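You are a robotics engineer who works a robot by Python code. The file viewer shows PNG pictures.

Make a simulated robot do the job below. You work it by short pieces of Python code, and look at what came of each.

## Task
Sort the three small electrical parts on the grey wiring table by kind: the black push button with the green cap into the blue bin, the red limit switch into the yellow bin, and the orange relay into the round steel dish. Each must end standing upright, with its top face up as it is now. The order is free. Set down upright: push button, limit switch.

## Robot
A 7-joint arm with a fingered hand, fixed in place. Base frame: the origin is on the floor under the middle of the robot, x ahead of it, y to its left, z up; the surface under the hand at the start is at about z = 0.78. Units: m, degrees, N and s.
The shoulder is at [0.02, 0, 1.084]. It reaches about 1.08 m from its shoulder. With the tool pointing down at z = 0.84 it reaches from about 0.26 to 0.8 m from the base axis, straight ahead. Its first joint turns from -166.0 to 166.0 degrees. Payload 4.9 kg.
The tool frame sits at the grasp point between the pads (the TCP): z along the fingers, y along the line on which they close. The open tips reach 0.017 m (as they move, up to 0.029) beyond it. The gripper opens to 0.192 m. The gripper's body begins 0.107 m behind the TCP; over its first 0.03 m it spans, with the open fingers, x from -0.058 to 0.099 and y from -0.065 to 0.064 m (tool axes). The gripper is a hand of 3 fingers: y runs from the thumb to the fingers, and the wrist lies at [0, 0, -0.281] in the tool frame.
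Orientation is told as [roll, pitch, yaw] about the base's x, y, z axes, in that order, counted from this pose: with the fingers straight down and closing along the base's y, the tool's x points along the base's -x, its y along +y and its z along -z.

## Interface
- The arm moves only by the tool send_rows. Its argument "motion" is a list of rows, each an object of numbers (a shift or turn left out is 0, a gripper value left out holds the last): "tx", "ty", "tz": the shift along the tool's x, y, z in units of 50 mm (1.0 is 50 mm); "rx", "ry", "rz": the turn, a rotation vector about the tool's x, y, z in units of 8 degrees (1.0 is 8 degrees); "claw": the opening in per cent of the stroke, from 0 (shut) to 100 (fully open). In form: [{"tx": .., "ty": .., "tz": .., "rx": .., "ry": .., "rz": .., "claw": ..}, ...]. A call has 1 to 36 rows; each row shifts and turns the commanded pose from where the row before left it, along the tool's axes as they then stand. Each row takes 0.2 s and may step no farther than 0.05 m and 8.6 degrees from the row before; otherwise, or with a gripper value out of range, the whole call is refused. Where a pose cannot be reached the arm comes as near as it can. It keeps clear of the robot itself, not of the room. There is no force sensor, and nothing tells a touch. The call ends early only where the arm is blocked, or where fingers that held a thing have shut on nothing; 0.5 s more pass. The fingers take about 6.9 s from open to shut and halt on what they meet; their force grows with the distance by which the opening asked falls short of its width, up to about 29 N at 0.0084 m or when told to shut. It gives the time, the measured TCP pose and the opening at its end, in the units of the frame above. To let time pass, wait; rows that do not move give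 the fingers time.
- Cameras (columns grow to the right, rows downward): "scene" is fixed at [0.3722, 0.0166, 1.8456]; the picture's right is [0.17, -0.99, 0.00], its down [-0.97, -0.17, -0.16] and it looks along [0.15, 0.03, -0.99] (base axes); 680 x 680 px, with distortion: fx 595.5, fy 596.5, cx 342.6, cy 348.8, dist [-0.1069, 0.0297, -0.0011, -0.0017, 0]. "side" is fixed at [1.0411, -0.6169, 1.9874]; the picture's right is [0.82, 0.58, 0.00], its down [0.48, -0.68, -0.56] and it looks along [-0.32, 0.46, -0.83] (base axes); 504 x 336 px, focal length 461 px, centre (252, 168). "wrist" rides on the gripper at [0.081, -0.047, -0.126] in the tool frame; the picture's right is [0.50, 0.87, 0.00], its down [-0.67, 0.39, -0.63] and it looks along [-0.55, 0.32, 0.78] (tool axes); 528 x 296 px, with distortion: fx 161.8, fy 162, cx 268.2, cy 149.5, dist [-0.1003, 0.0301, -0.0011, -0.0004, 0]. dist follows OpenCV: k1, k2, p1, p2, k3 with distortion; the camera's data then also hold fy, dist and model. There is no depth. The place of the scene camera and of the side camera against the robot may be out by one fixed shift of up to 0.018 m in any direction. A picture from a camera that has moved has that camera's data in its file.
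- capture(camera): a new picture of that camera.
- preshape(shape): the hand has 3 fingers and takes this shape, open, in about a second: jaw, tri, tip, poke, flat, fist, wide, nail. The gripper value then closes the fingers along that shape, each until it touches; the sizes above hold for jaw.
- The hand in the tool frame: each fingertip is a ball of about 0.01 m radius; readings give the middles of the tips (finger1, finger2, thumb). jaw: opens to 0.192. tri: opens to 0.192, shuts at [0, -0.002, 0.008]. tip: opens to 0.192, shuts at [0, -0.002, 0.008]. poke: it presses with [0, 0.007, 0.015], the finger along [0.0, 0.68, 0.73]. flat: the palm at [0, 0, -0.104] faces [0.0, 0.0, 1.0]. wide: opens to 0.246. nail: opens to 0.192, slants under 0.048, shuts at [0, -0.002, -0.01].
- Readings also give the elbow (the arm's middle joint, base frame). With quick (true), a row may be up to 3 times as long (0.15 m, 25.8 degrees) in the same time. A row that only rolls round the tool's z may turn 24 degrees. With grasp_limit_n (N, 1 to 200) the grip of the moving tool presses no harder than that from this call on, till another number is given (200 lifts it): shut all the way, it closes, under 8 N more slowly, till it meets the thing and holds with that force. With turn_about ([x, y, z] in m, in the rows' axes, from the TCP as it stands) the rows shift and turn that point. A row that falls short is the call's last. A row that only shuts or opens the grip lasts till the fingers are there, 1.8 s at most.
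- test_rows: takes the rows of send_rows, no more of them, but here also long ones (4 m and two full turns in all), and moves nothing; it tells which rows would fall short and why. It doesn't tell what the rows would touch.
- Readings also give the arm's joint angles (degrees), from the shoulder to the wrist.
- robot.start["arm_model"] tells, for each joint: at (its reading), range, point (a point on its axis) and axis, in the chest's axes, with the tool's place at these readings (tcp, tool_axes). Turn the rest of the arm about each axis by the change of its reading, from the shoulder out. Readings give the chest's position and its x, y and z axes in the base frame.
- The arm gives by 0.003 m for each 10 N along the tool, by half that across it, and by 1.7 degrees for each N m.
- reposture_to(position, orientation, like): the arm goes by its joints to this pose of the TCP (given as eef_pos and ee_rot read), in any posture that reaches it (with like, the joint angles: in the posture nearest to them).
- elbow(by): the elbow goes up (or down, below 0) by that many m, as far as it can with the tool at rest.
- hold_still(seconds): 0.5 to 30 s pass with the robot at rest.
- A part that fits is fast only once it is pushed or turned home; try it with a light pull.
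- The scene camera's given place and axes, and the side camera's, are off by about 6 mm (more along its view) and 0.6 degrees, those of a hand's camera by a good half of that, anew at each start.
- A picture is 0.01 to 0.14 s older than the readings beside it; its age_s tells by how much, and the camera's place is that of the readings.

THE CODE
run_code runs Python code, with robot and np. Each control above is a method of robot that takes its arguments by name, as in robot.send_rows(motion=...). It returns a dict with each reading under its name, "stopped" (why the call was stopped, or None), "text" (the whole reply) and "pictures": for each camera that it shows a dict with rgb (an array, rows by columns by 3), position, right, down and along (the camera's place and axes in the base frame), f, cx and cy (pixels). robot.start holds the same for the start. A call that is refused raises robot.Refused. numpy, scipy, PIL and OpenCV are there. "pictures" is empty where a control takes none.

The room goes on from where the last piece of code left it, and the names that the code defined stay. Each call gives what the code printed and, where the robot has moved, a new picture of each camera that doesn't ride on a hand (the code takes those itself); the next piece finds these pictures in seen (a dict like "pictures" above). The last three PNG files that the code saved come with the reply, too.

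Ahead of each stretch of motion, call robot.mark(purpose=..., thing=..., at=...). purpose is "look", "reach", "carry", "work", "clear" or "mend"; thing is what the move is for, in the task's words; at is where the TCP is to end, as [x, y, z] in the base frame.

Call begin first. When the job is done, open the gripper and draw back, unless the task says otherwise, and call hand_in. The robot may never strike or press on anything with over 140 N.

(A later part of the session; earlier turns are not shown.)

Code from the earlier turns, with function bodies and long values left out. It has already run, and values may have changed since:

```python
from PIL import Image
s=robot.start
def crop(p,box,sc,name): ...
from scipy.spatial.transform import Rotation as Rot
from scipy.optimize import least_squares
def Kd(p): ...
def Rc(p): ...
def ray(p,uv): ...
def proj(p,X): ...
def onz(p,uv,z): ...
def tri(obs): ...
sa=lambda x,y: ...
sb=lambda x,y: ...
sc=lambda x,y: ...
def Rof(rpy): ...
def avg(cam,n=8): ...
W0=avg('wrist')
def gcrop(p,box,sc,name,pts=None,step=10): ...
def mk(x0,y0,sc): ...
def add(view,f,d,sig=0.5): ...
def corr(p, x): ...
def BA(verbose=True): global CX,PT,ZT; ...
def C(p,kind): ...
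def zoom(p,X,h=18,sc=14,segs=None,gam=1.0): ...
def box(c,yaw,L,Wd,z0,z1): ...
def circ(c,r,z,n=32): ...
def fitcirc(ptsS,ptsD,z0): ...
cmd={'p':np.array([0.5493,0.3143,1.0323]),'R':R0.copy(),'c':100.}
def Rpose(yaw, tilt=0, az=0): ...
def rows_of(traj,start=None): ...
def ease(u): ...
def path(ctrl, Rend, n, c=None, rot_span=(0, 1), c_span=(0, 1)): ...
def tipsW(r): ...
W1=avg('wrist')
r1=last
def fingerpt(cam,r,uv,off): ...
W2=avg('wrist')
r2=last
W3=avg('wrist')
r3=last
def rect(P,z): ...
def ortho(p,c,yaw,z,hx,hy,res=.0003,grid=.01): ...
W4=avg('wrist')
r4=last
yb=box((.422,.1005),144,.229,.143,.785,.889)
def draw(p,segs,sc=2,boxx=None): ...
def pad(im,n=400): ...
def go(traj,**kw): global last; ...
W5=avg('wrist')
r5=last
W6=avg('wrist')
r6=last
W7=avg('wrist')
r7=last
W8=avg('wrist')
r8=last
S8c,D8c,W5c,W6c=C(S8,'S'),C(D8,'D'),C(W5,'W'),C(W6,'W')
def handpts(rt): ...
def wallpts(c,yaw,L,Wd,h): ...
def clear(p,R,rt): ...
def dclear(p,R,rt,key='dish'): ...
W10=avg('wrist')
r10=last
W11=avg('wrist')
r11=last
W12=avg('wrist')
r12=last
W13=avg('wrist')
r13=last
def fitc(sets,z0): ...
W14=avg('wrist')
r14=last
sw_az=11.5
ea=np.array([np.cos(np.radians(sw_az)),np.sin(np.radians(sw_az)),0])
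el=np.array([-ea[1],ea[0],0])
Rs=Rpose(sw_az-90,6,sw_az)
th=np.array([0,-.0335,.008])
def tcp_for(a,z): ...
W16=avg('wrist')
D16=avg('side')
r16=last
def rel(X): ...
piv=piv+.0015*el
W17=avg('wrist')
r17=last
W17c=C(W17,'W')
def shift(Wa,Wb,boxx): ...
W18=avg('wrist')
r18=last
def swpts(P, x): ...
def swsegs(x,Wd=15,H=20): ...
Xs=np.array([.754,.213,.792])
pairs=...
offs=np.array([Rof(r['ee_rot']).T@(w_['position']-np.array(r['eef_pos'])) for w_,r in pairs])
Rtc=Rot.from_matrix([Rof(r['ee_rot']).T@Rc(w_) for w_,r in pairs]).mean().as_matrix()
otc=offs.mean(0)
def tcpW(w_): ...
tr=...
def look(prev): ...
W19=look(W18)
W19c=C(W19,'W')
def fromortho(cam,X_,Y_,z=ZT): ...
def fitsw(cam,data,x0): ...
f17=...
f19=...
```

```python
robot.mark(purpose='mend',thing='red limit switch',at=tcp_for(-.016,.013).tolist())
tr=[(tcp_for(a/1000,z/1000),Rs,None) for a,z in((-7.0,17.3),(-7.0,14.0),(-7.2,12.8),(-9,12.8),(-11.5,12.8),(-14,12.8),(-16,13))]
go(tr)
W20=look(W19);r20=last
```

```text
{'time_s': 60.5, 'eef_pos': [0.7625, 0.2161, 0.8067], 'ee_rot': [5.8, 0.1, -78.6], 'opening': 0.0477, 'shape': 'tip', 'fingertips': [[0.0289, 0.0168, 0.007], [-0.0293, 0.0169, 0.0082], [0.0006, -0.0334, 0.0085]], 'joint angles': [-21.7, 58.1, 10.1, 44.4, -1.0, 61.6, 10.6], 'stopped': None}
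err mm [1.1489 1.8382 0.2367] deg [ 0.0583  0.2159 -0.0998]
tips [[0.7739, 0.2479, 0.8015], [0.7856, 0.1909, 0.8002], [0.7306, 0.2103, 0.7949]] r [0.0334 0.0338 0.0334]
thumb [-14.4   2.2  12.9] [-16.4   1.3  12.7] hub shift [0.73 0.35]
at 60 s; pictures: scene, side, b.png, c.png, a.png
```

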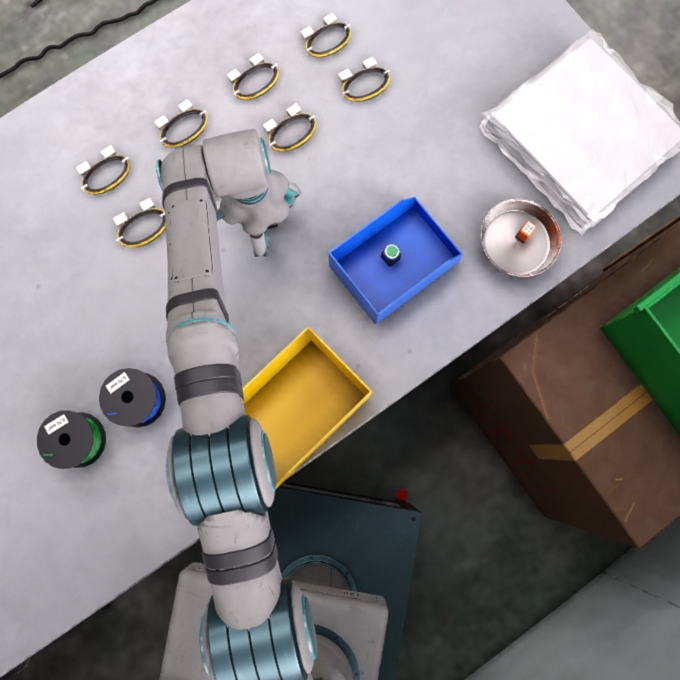

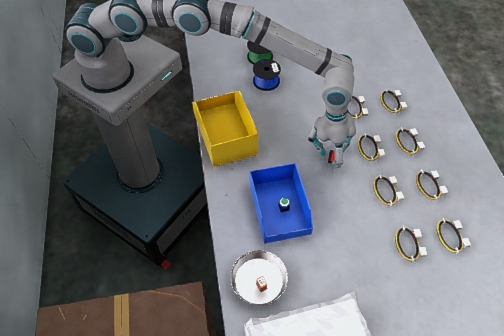

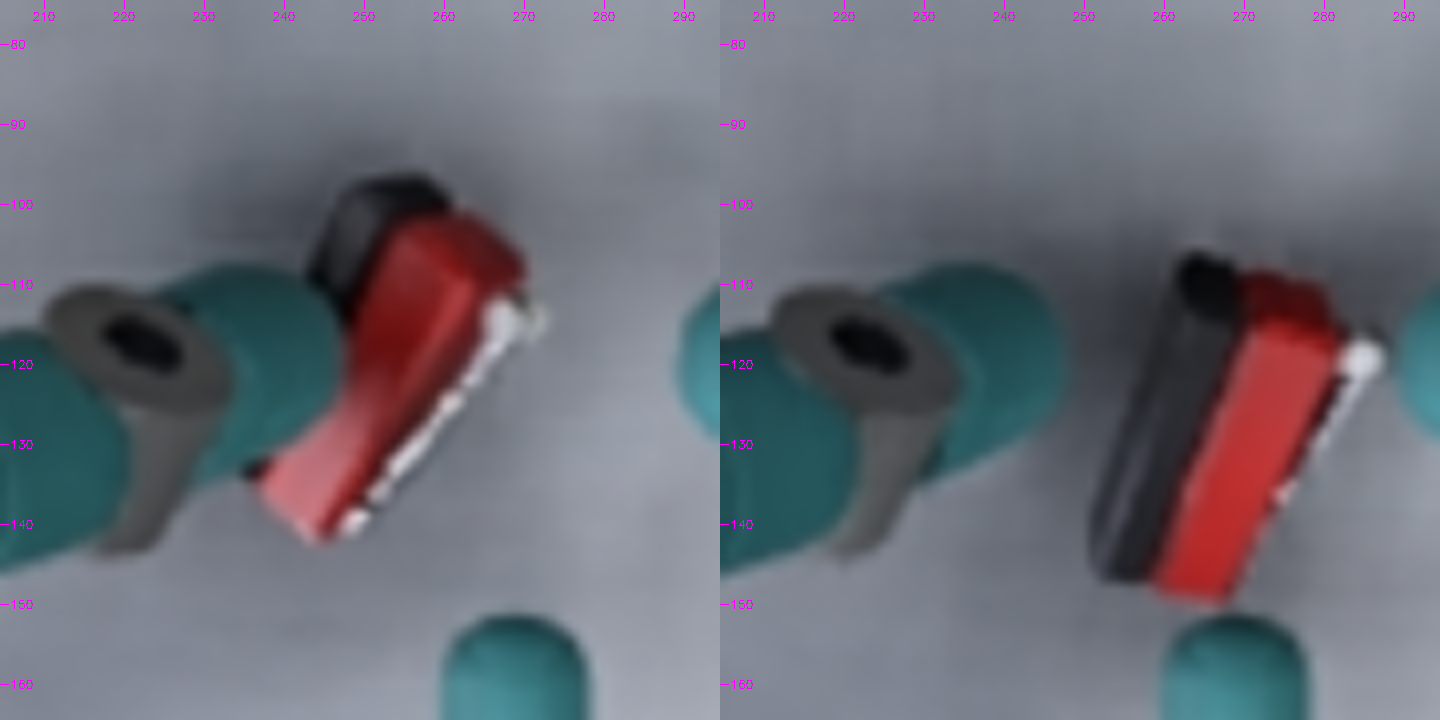

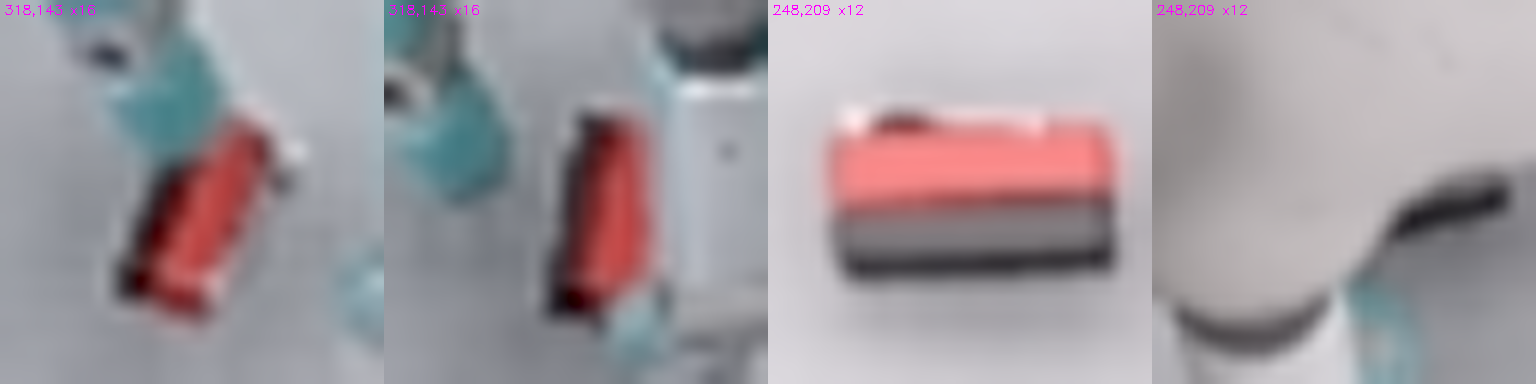

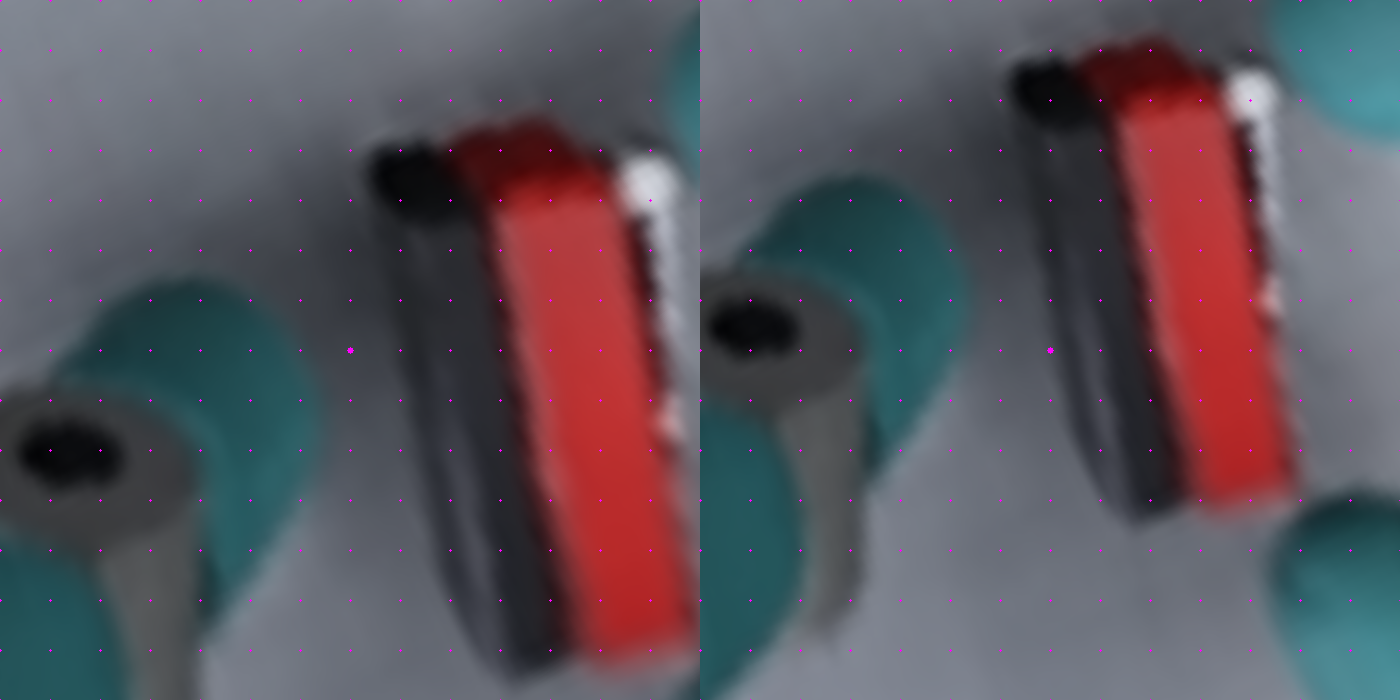

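```python
import time
def sim(par,wp,T_end=.8,dt=.002,rec=False,fing=None):
    # own planar model, mm / s / kg; wp: ball aim per 0.2 s row, relative to the base edge
    n=len(par['mf']);m_=.012;I=m_*(19**2+14**2)/12;mb=.03;g=9810.
    rc=par['rc'];rho=par['rho'];ch,cw=9.8,7.
    x=np.full(n,ch);z=np.full(n,cw);t_=np.zeros(n);vx=np.zeros(n);vz=np.zeros(n);om=np.zeros(n)
    wp=np.array(wp,float);ts=np.arange(len(wp))*.2
    bx=wp[0,0]+par['a0'];bz=wp[0,1]+par['z0'];ux=np.zeros(n);uz=np.zeros(n);cx=bx.copy();cz=bz.copy()
    kx,kz,tau=par['kx']*1e3,3e3,par['tau'];Mx=mb+dt*kx*(tau+dt);Mz=mb+dt*kz*(tau+dt)
    lam=np.zeros((5,2,n));out=[];tmax=np.zeros(n)
    for it in range(int((ts[-1]+T_end)/dt)):
        tt=it*dt
        cx+=dt/.08*(np.interp(tt-.15,ts,wp[:,0])+par['a0']+par['wob']*np.sin(par['ph']+tt*9)*(tt<ts[-1]+.2)-cx);cz+=dt/.08*(np.interp(tt-.15,ts,wp[:,1])+par['z0']-cz)
        ux=(mb*ux+dt*kx*(cx-bx))/Mx;uz=(mb*uz+dt*kz*(cz-bz))/Mz;vz=vz-g*dt
        c,s_=np.cos(t_),np.sin(t_);cons=[]
        for h,w_ in((rc,rc),(19-rc,rc),(rc,14-rc),(19-rc,14-rc)):
            rx=(h-ch)*c-(w_-cw)*s_;rz=(h-ch)*s_+(w_-cw)*c-rc
            cons.append((rx,rz,0.,1.,-(z+rz),par['mt'],2e4,0.,2.))
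        h=(bx-x)*c+(bz-z)*s_+ch;w_=-(bx-x)*s_+(bz-z)*c+cw
        hq=np.clip(h,rc,19-rc);wq=np.clip(w_,rc,14-rc);d=np.hypot(h-hq,w_-wq)+1e-9;nh=(hq-h)/d;nw=(wq-w_)/d
        ph,pw=hq-nh*rc-ch,wq-nw*rc-cw
        cons.append((ph*c-pw*s_,ph*s_+pw*c,nh*c-nw*s_,nh*s_+nw*c,rho+rc-d,par['mf'],7e3,1.,1.))
        act=[i for i in range(5) if (cons[i][4]>-.3).any()]
        for i in range(5):
            if i not in act: lam[i]=0
        def app(i,jx,jz):
            nonlocal vx,vz,om,ux,uz
            rx,rz=cons[i][:2];vx=vx+jx/m_;vz=vz+jz/m_;om=om+(rx*jz-rz*jx)/I
            if cons[i][7]: ux=ux-jx/Mx;uz=uz-jz/Mz
        for i in act:
            nx,nz=cons[i][2:4];app(i,lam[i,0]*nx-lam[i,1]*nz,lam[i,0]*nz+lam[i,1]*nx)
        for k in range(5):
            for i in act:
                rx,rz,nx,nz,pen,mu,kk,b,cm=cons[i]
                for j,(dx,dz) in enumerate(((nx,nz),(-nz,nx))):
                    v=(vx-om*rz-b*ux)*dx+(vz+om*rx-b*uz)*dz;A_=1/m_+(rx*dz-rz*dx)**2/I+b*(dx*dx/Mx+dz*dz/Mz)
                    if j==0:
                        R_=1/(dt*kk*(.008+dt));new=np.maximum(0,lam[i,0]-(v-pen/(.008+dt)+R_*lam[i,0])/(A_+R_))*(pen>-.02)
                    else:
                        R_=1/(dt*par['c']*cm);new=np.clip(lam[i,1]-(v+R_*lam[i,1])/(A_+R_),-mu*lam[i,0],mu*lam[i,0])
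                    dl=new-lam[i,j];lam[i,j]=new;app(i,dl*dx,dl*dz)
        x=x+vx*dt;z=z+vz*dt;t_=t_+om*dt;bx=bx+ux*dt;bz=bz+uz*dt;tmax=np.maximum(tmax,t_)
        if rec and it%50==49: out.append([np.degrees(t_),x-ch*np.cos(t_)+cw*np.sin(t_),lam[4,0]/dt/1e3,h])
    return (np.degrees(t_),x-ch*np.cos(t_)+cw*np.sin(t_),lam[4,0]/dt/1e3,np.degrees(tmax)) if not rec else np.array(out)
rng=np.random.default_rng(0);N=4000;U=lambda a,b:rng.uniform(a,b,N)
par=dict(mf=U(.25,1.3),mt=U(.15,.9),c=10**U(2,4),a0=U(-3.5,1.5),z0=U(-1.5,1.5),rc=U(0,1.8),rho=U(8,9.6),kx=10**U(-.2,.7),tau=U(.02,.12),wob=U(0,0),ph=U(0,6.28))
A1=[(4.6,30),(4.6,23.4),(4.6,20.8),(4.6,20.8),(4.6,20.8),(3.4,22.0),(1.5,22.8),(-.6,23.2),(-2.8,23.4),(-5,23.4),(-7,23.3)]
A2_=[(3,26.8),(4.2,24),(4.2,21.3),(3.2,21.2),(1.4,21.3),(-.8,21.4),(-3,21.4),(-5.2,21.2),(-7.2,20.9)]
t0=time.time();o2=sim(par,A2_,1.0);print(time.time()-t0)
ok=(abs(o2[0]-40)<5)&(abs(o2[1]-4.5)<2)
print(ok.sum())
for k in par: print(k,np.percentile(par[k][ok],[5,25,50,75,95]).round(2) if ok.any() else None)
print(np.histogram(o2[0],[-5,5,20,30,35,40,45,50,60,80,95])[0])
```

```text
3.296191453933716
26
mf [0.47 0.67 0.95 1.2  1.24]
mt [0.19 0.24 0.28 0.34 0.74]
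c [110.47 125.66 177.46 252.02 421.82]
a0 [-1.91 -1.37 -0.27  0.19  0.87]
z0 [-1.41 -1.23 -0.97 -0.67 -0.06]
rc [0.06 0.33 0.71 0.93 1.66]
rho [8.53 8.9  9.18 9.39 9.53]
kx [0.7  0.88 1.12 2.28 3.78]
tau [0.03 0.06 0.09 0.1  0.12]
wob [0. 0. 0. 0. 0.]
ph [0.7  2.29 3.46 5.4  6.09]
[1365   98  491  490  630  800   85   27    5    9]
at 60 s; pictures: none, as the robot has not moved
```

```python
def prior(N):
    U=lambda a,b:rng.uniform(a,b,N)
    return dict(mf=U(.3,1.3),mt=U(.15,.8),c=10**U(1.5,3.3),a0=U(-3.5,1.5),z0=U(-1.8,1.),rc=U(0,1.8),rho=U(8,9.6),kx=10**U(-.2,.7),tau=U(.02,.12),wob=U(0,.7),ph=U(0,6.28))
sel=lambda P,k:{a:v[k] for a,v in P.items()}
keep=[];t0=time.time()
for i in range(7):
    P=prior(4000);o=sim(P,A2_,1.2);keep.append(sel(P,(abs(o[0]-40)<5)&(abs(o[1]-4.2)<2)))
post={a:np.concatenate([k[a] for k in keep]) for a in P};print(len(post['mf']),time.time()-t0)
for k in post: print(k,np.percentile(post[k],[5,25,50,75,95]).round(2))
o1=sim(post,A1,1.);print('A1 fell',(o1[0]<5).mean(),np.percentile(o1[0],[10,50,90]))
A3_=A2_+[A2_[-1]]*6+[(-7.0,17.3),(-7.0,14.0),(-7.2,12.8),(-9,12.8),(-11.5,12.8),(-14,12.8),(-16,13)]
o3=sim(post,A3_,.8);print('A3 up',(abs(o3[0]-90)<5).mean(),'piv',np.percentile(o3[1][o3[0]<5],[10,50,90]),'max',np.percentile(o3[3][o3[0]<5],[10,50,90]))
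k=(o3[0]<5)&(o1[0]<5)
print(k.sum())
for a in post: print(a,np.percentile(post[a][k],[5,25,50,75,95]).round(2))
```

```text
575 26.120042085647583
mf [0.37 0.62 0.87 1.1  1.27]
mt [0.2  0.27 0.34 0.51 0.74]
c [ 77.58 122.09 169.92 249.73 441.91]
a0 [-2.71 -1.69 -0.77  0.16  1.14]
z0 [-1.76 -1.61 -1.36 -0.98 -0.24]
rc [0.07 0.44 0.86 1.32 1.68]
rho [8.34 8.82 9.2  9.41 9.56]
kx [0.7  1.01 1.66 2.85 4.32]
tau [0.03 0.05 0.07 0.1  0.11]
wob [0.04 0.17 0.34 0.54 0.67]
ph [0.33 1.57 3.04 4.59 5.94]
A1 fell 0.6121739130434782 [-0.0008 -0.0006 30.3134]
A3 up 0.5791304347826087 piv [2.4048 3.8317 6.2393] max [37.1244 40.0553 44.5325]
174
mf [0.38 0.61 0.84 1.05 1.25]
mt [0.18 0.23 0.31 0.5  0.73]
c [ 76.5  110.67 144.12 226.37 360.26]
a0 [-2.88 -1.96 -1.06 -0.27  0.93]
z0 [-1.75 -1.52 -1.2  -0.82 -0.02]
rc [0.1  0.46 0.92 1.35 1.72]
rho [8.31 8.7  9.05 9.32 9.55]
kx [0.72 1.02 1.84 2.93 4.59]
tau [0.03 0.05 0.07 0.1  0.12]
wob [0.13 0.33 0.47 0.6  0.69]
ph [0.29 1.43 2.91 4.66 5.83]
at 60 s; pictures: none, as the robot has not moved
```

```python
pk=sel(post,rng.choice(np.where(k)[0],300));pr=prior(300);pr['c']=10**rng.uniform(2,4,300)
PP={a:np.r_[pk[a],pr[a]] for a in pk}
PP['a0']=PP['a0']+rng.normal(0,.8,600);PP['z0']=PP['z0']+rng.normal(0,.5,600);PP['ph']=rng.uniform(0,6.28,600)
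cands={
'c1':[(3,27),(3,24),(3,21.3),(1,21.2),(-2,21),(-5,20),(-7,18),(-8,15),(-8.3,12.3),(-9,11.8),(-11.5,11.8),(-14,11.8),(-17,12)],
'c2':[(3,27),(3,24),(3,21.3),(-1,21),(-5,19.5),(-7.5,16),(-8.3,12),(-9,11.8),(-11.5,11.8),(-14,11.8),(-17,12)],
'c3':[(4,27),(4,24),(4,21.3),(0,21.3),(-4.5,20.7),(-8,18.5),(-10,15),(-11,12),(-12,11.8),(-14,11.8),(-16.5,11.8),(-19,12)],
'c4':[(4,27),(4,24),(4,21.5),(-2,21.5),(-8,19.5),(-11.5,15.5),(-13,12),(-14,11.8),(-16,11.8),(-18.5,11.8),(-21,12)],
'c5':[(4,27),(4,24),(4,21.3),(1.8,21.3),(-.5,21.3),(-2.8,21),(-5,20),(-6.5,18.3),(-7.3,16.2),(-7.7,14),(-8,12),(-9,11.8),(-11.5,11.8),(-14,11.8),(-17,12)],
'c6':[(5.5,27),(5.5,24),(5.5,21.3),(1.5,21.3),(-3,20.9),(-7,19),(-9,15.5),(-10,12),(-11,11.8),(-13,11.8),(-16,11.8),(-19,12)],
'c7':[(4,27),(4,24),(4,20.5),(0,20.5),(-4,19.7),(-7,17.5),(-8.5,14.5),(-9,12),(-10,11.8),(-12,11.8),(-15,11.8),(-18,12)],
}
for nme,wp in cands.items():
    o=sim(PP,wp,.7);up=abs(o[0]-90)<8
    print(nme,'post',up[:300].mean().round(2),'prior',up[300:].mean().round(2),'lying',(o[0][:300]<5).mean().round(2),'far',(o[1]>25).mean().round(2),'piv',np.median(o[1][:300][up[:300]]).round(1))
W20c=C(W20,'W')
f20=fitsw(W20c,[((0,20.5,0),(365,150)),((19,20.5,14),(617,185)),((19,-20.5,14),(705,655)),((19,20.5,0),(552,115)),((0,-20.5,14),(495,687)),((8,-20.5,14),(575,672)),((8,20.5,14),(483,212))],[5,0,0,10,0]);print(f20)
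Image.fromarray(zoom(W20c,Xs+[.005,0,0],h=32,sc=11,gam=.6,segs=swsegs(f20[0],14,19))).save('a.png')
```

```text
c1 post 0.73 prior 0.85 lying 0.21 far 0.08 piv 13.5
c2 post 0.78 prior 0.83 lying 0.1 far 0.15 piv 15.3
c3 post 0.78 prior 0.81 lying 0.12 far 0.1 piv 11.1
c4 post 0.76 prior 0.79 lying 0.09 far 0.1 piv 9.4
c5 post 0.75 prior 0.82 lying 0.17 far 0.1 piv 13.6
c6 post 0.71 prior 0.75 lying 0.05 far 0.19 piv 12.0
c7 post 0.83 prior 0.83 lying 0.04 far 0.16 piv 14.8
(array([ 5.3, -0.4,  4.4, 11.3,  0.7]), array([-0.4,  0.5, -0.7,  0.2,  0.3, -0.7, -0.1,  1. , -0.1, -1.1,  0.6,
       -0.6,  0.4,  0.1,  0.7]))
at 60 s; pictures: a.png
```

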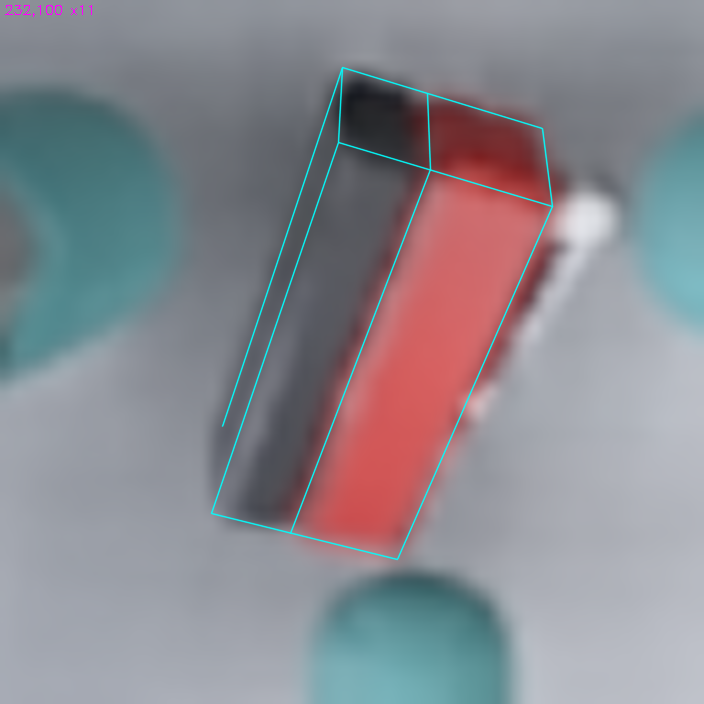

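```python
def reframe(da,dl,dyaw):
    global piv,sw_az,ea,el,Rs
    piv=piv+(da*ea+dl*el)/1000;sw_az+=dyaw
    ea=np.array([np.cos(np.radians(sw_az)),np.sin(np.radians(sw_az)),0]);el=np.array([-ea[1],ea[0],0]);Rs=Rpose(sw_az-90,6,sw_az)
reframe(4.8,-1.2,10.5)
p0=cmd['p'].copy()
stroke=[(4,24),(4,20.8),(0,20.8),(-4.2,20),(-7.4,17.9),(-9.2,14.7),(-10,12),(-11,11.8),(-13,11.8),(-15.5,11.8),(-18.5,12)]
tr=path([p0+[0,0,.018],tcp_for(.003,.031),tcp_for(.004,.027)],Rs,6,rot_span=(.25,1))
print([rel(q+Q@th).tolist() for q,Q,_ in tr])
tr+=[(tcp_for(a/1000,z/1000),Rs,None) for a,z in stroke]
t=robot.test_rows(motion=rows_of(tr))['text'];assert t.startswith('every'),t
robot.mark(purpose='mend',thing='red limit switch',at=tr[-1][0].tolist())
go(tr)
W21=look(W20);r21=last
```

```text
[[-20.2, 5.0, 15.9], [-19.0, 4.8, 22.9], [-13.5, 3.7, 30.0], [-4.6, 2.2, 30.8], [2.2, 0.7, 29.2], [4.0, 0.0, 27.0]]
{'time_s': 64.1, 'eef_pos': [0.7626, 0.2166, 0.8063], 'ee_rot': [5.7, 0.1, -67.9], 'opening': 0.0484, 'shape': 'tip', 'fingertips': [[0.0289, 0.0168, 0.007], [-0.0293, 0.0169, 0.0082], [0.0006, -0.0334, 0.0085]], 'joint angles': [-21.3, 58.4, 10.0, 43.9, 0.1, 61.9, -0.9], 'stopped': None}
err mm [-0.5068  0.6056  0.8367] deg [-0.0199  0.3156  0.1003]
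tips [[0.7679, 0.2499, 0.8011], [0.79, 0.1961, 0.7998], [0.7324, 0.205, 0.7945]] r [0.0334 0.0338 0.0334]
thumb [-18.7   1.3  12.5] [-20.6  -0.1  11.8] hub shift [0.61 0.29]
at 64 s; pictures: scene, side, b.png, c.png, a.png
```

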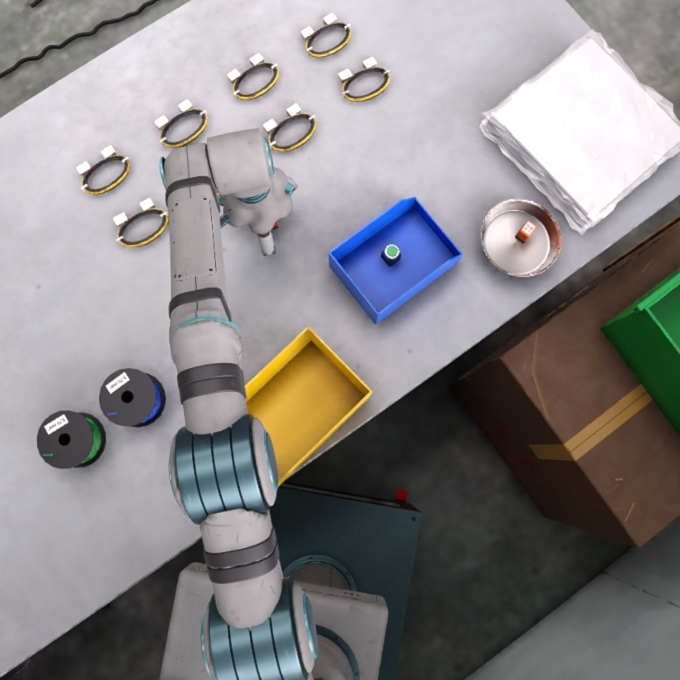

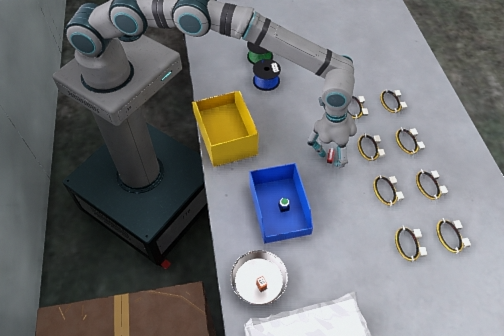

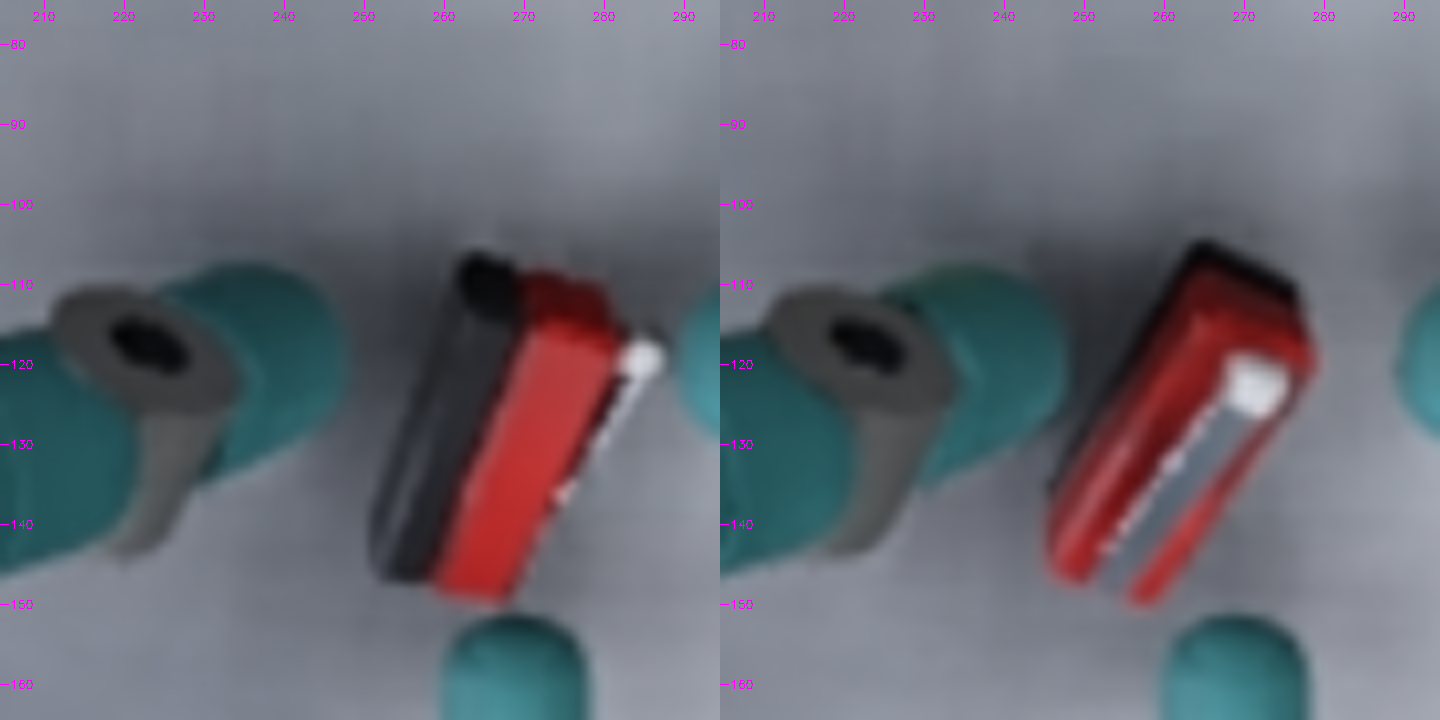

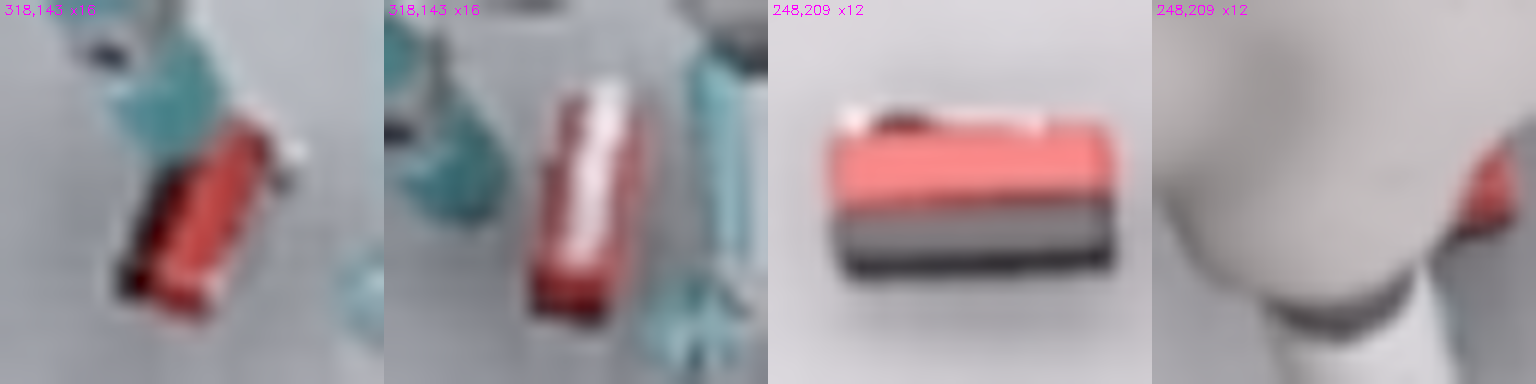

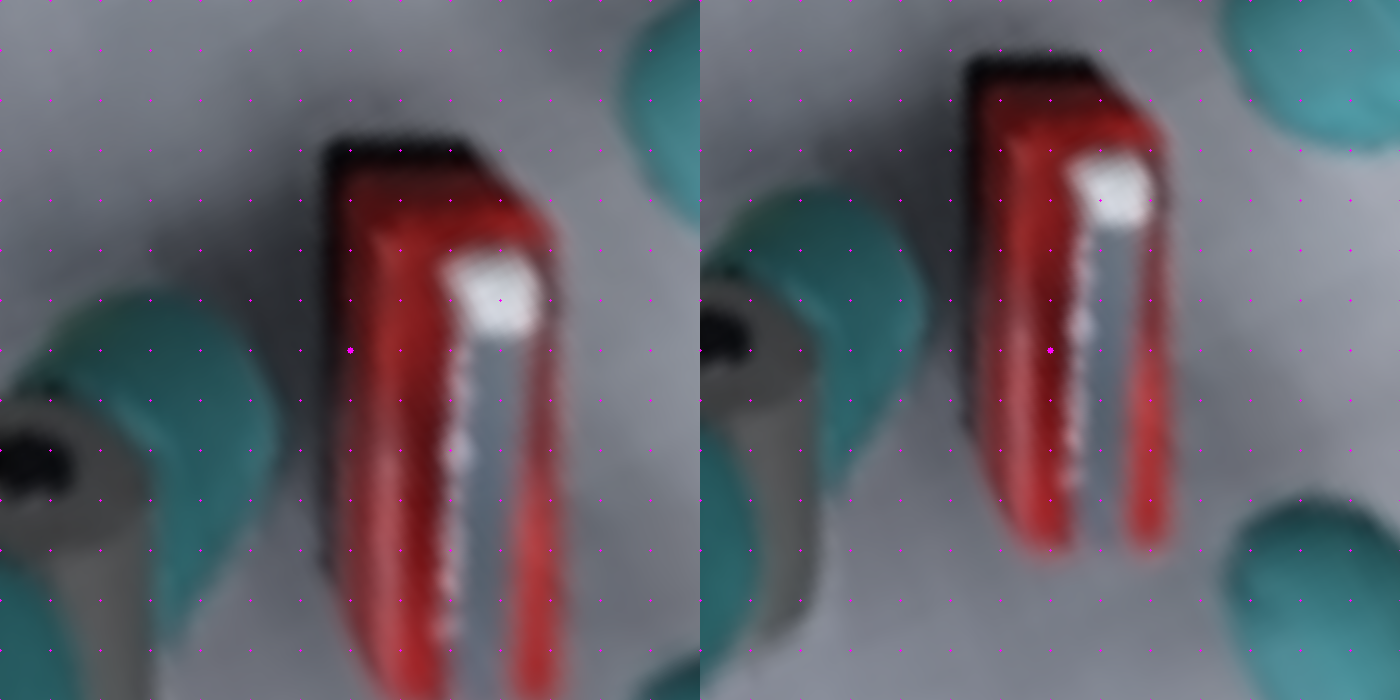

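```python
Rg=Rpose(sw_az-90);pgs=piv+.0135*ea+.0003*el+[0,0,.0126+.008]
robot.mark(purpose='reach',thing='red limit switch',at=pgs.tolist())
go(path([pgs],Rg,3))
def toolview(w_,z):
    # the wrist picture laid on the tool plane at depth z; picture right = tool +y, up = tool +x
    q=dict(w_);q['position']=np.array([otc[1],otc[0],-otc[2]]);M=np.array([[0,1,0],[1,0,0],[0,0,-1.]])
    q['right'],q['down'],q['along']=(M@Rtc).T;return ortho(C(q,'W'),(0,0),0,-z,.04,.04,res=.000125,grid=.005)
W22=avg('wrist');r22=last
Image.fromarray(np.hstack([toolview(W22,z) for z in(.0205,.002)])).save('a.png')
Image.fromarray(toolview(W22,.008)).save('b.png')
```

```text
{'time_s': 65.2, 'eef_pos': [0.7631, 0.2162, 0.8012], 'ee_rot': [-0.2, 0.1, -67.9], 'opening': 0.0484, 'shape': 'tip', 'fingertips': [[0.0289, 0.0168, 0.007], [-0.0295, 0.0171, 0.0072], [0.0006, -0.0334, 0.0085]], 'joint angles': [-21.3, 70.1, 3.3, 32.3, 0.0, 74.5, -0.8], 'stopped': None}
err mm [ 0.5508  0.1074 -1.4054] deg [0.0176 0.2229 0.1002]
tips [[0.7678, 0.2493, 0.7942], [0.79, 0.1953, 0.7939], [0.7319, 0.2042, 0.7928]] r [0.0334 0.0341 0.0334]
at 65 s; pictures: scene, side, a.png, b.png
```

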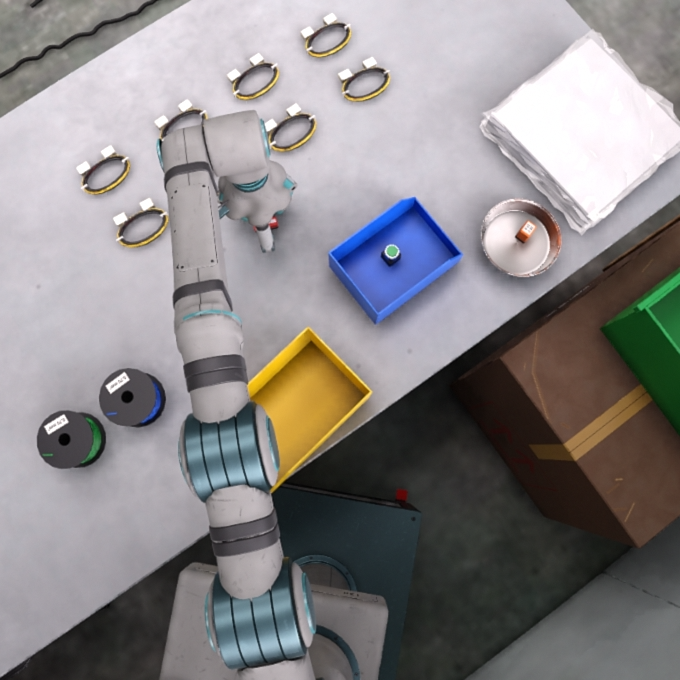

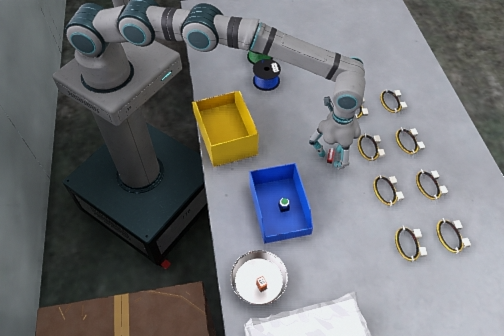

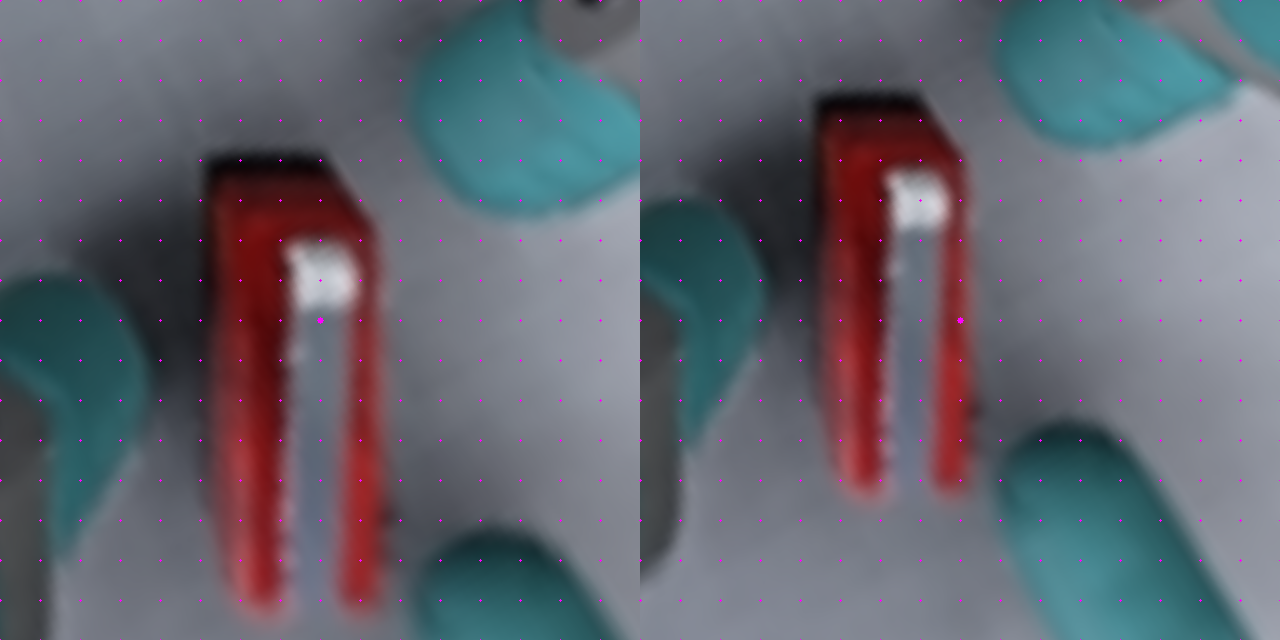

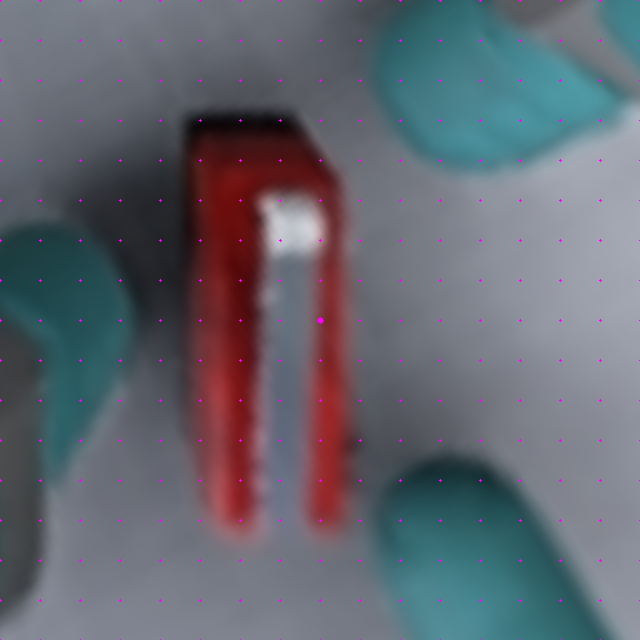

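```python
go([(cmd['p'],Rg,0.)]*2,grasp_limit_n=5)
W23=avg('wrist');r23=last
Image.fromarray(np.hstack([toolview(w_,.008) for w_ in(W22,W23)])).save('a.png')
Image.fromarray(np.hstack([gcrop(Wx,(225,90,315,180),8,None) for Wx in (W22,W23)])).save('b.png')
```

```text
{'time_s': 67.0, 'eef_pos': [0.7633, 0.2163, 0.8009], 'ee_rot': [-0.1, 0.1, -67.9], 'opening': 0.0209, 'shape': 'tip', 'fingertips': [[0.0152, 0.0111, 0.0059], [-0.0152, 0.0112, 0.0069], [0.0, -0.02, 0.0071]], 'joint angles': [-21.3, 70.1, 3.3, 32.3, 0.0, 74.4, -0.8], 'stopped': None}
err mm [ 0.7508  0.2074 -1.7054] deg [0.0551 0.1302 0.1001]
tips [[0.7679, 0.2346, 0.795], [0.7794, 0.2064, 0.794], [0.7448, 0.2088, 0.7938]] r [0.0188 0.0189 0.02  ]
at 67 s; pictures: scene, side, a.png, b.png
```

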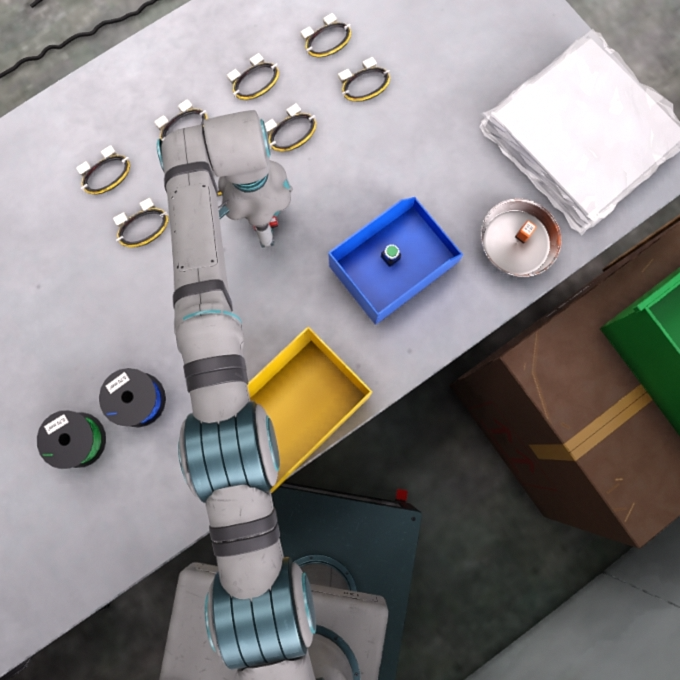

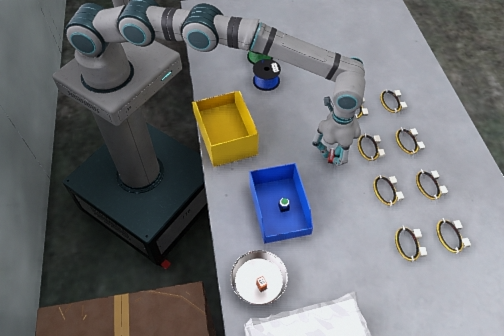

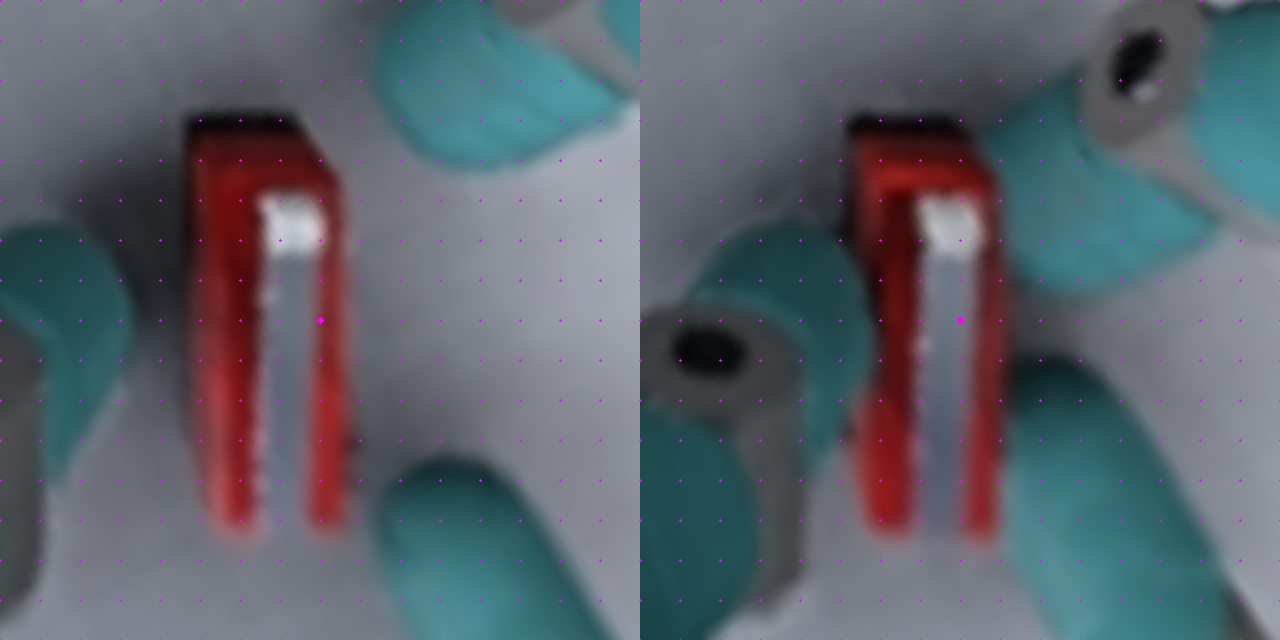

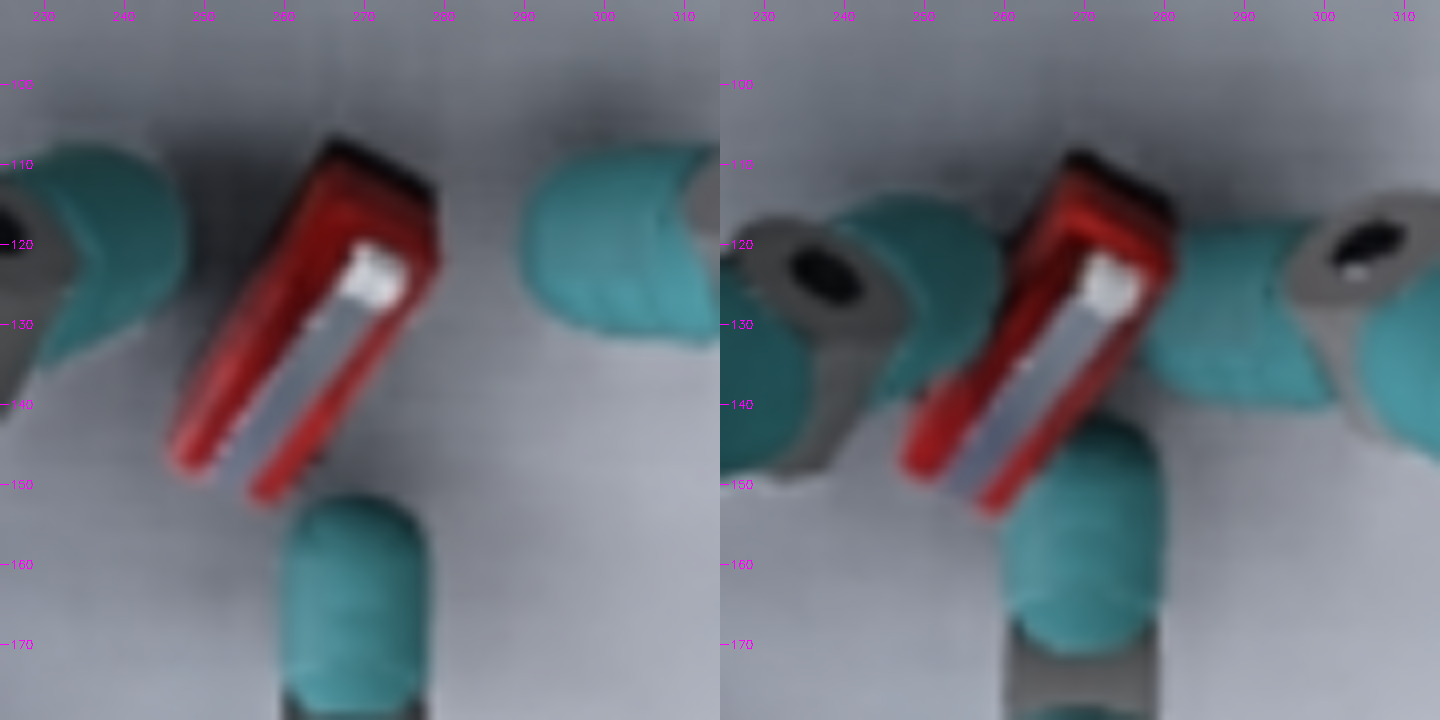

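```python
zg_s=(r23['eef_pos'][2]+r22['eef_pos'][2]+tcpW(W22)[0][2]+tcpW(W23)[0][2])/4;print('grasp z',zg_s)
ay=np.radians(234);py=np.array([.422,.1005])+.0135*np.array([np.cos(ay),np.sin(ay)])
robot.mark(purpose='carry',thing='red limit switch',at=[*py,.804])
go(path([cmd['p']+[0,0,.005]],Rg,3))
W24=avg('wrist');r24=last
Image.fromarray(np.hstack([gcrop(Wx,(225,90,315,180),8,None) for Wx in (W23,W24)])).save('b.png')
print(shift(W23,W24,(266,118,280,133)),shift(W23,W24,(246,140,264,156)))
for yw,ay_ in((-96,234),(-36,54)):
    q=np.array([.422,.1005])+.0135*np.array([np.cos(np.radians(ay_)),np.sin(np.radians(ay_))])
    print(yw,q,[clear(np.r_[q,.804],Rpose(yw),r_)['yellow'] for r_ in(.02,.026)])
```

```text
grasp z 0.8020836862517551
{'time_s': 68.0, 'eef_pos': [0.7629, 0.2176, 0.8073], 'ee_rot': [-0.1, 0.1, -67.9], 'opening': 0.0209, 'shape': 'tip', 'fingertips': [[0.0152, 0.0111, 0.0059], [-0.014, 0.0108, 0.007], [0.0, -0.02, 0.0071]], 'joint angles': [-21.3, 69.9, 3.1, 32.2, 0.0, 74.8, -0.8], 'stopped': None}
err mm [ 0.3508  1.5074 -0.3054] deg [0.0551 0.1302 0.1001]
tips [[0.7675, 0.2359, 0.8014], [0.7782, 0.2087, 0.8003], [0.7444, 0.2101, 0.8002]] r [0.0188 0.0177 0.02  ]
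[-0.2  -0.47] [0.05 0.24]
-96 [0.4141 0.0896] [9.6, 5.3]
-36 [0.4299 0.1114] [9.6, 5.3]
at 68 s; pictures: scene, side, b.png
```

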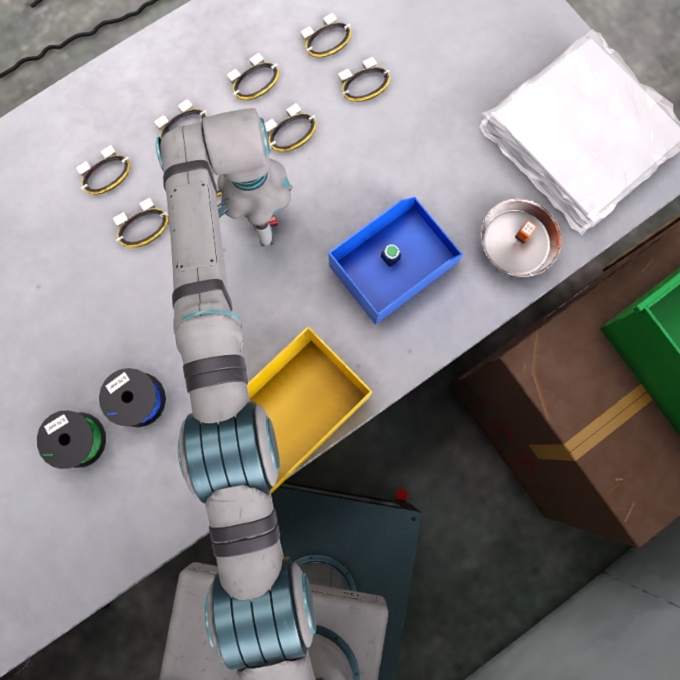

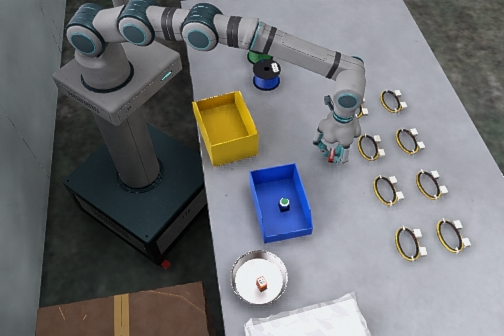

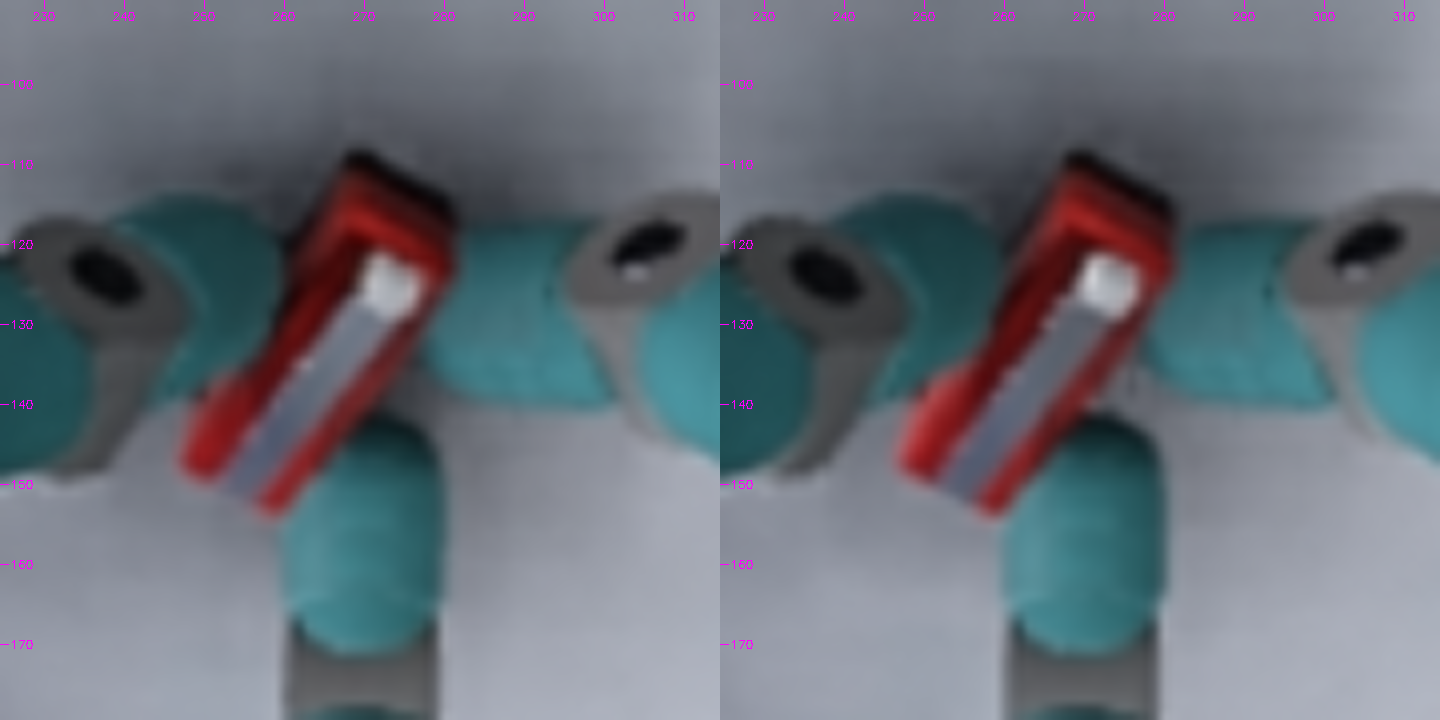

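```python
p0=cmd['p'].copy();Ry=Rpose(-96)
tr=path([(p0[0]-.003,p0[1]-.001,.86),(p0[0]-.04,p0[1]-.014,.955),(*py,.955),(*py,.90),(*py,.815)],Ry,28,rot_span=(.15,.65))
t=robot.test_rows(motion=rows_of(tr))['text'];assert t.startswith('every'),t
cl=[min(clear(q,Q,.02).values()) for q,Q,_ in tr];print(cl);assert min(cl)>5
go(tr)
W25=avg('wrist');r25=last
Image.fromarray(np.hstack([gcrop(Wx,(225,90,315,180),8,None) for Wx in (W24,W25)])).save('b.png')
Image.fromarray(np.vstack([gcrop(W25,(0,0,528,296),2,None,step=50),draw(C(W25,'W'),yb)])).save('a.png')
```

```text
[10.5, 16.8, 26.9, 40.5, 57.1, 76.2, 97.5, 119.1, 116.0, 110.4, 108.4, 95.8, 79.3, 62.2, 50.1, 46.5, 44.7, 47.3, 56.1, 49.6, 34.4, 25.0, 18.2, 10.3, 9.6, 9.7, 9.6, 9.6]
{'time_s': 74.0, 'eef_pos': [0.4131, 0.0896, 0.8148], 'ee_rot': [-0.4, 0.0, -96.1], 'opening': 0.0209, 'shape': 'tip', 'fingertips': [[0.0152, 0.0111, 0.0059], [-0.014, 0.0108, 0.007], [0.0, -0.02, 0.0071]], 'joint angles': [-22.6, -1.1, 28.0, 115.9, 0.1, 37.5, 28.5], 'stopped': None}
err mm [-0.9649  0.0217 -0.2   ] deg [ 0.0422  0.3978 -0.1   ]
tips [[0.4257, 0.1035, 0.8088], [0.4223, 0.0745, 0.8077], [0.3932, 0.0917, 0.8078]] r [0.0188 0.0177 0.02  ]
at 74 s; pictures: scene, side, b.png, a.png
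```

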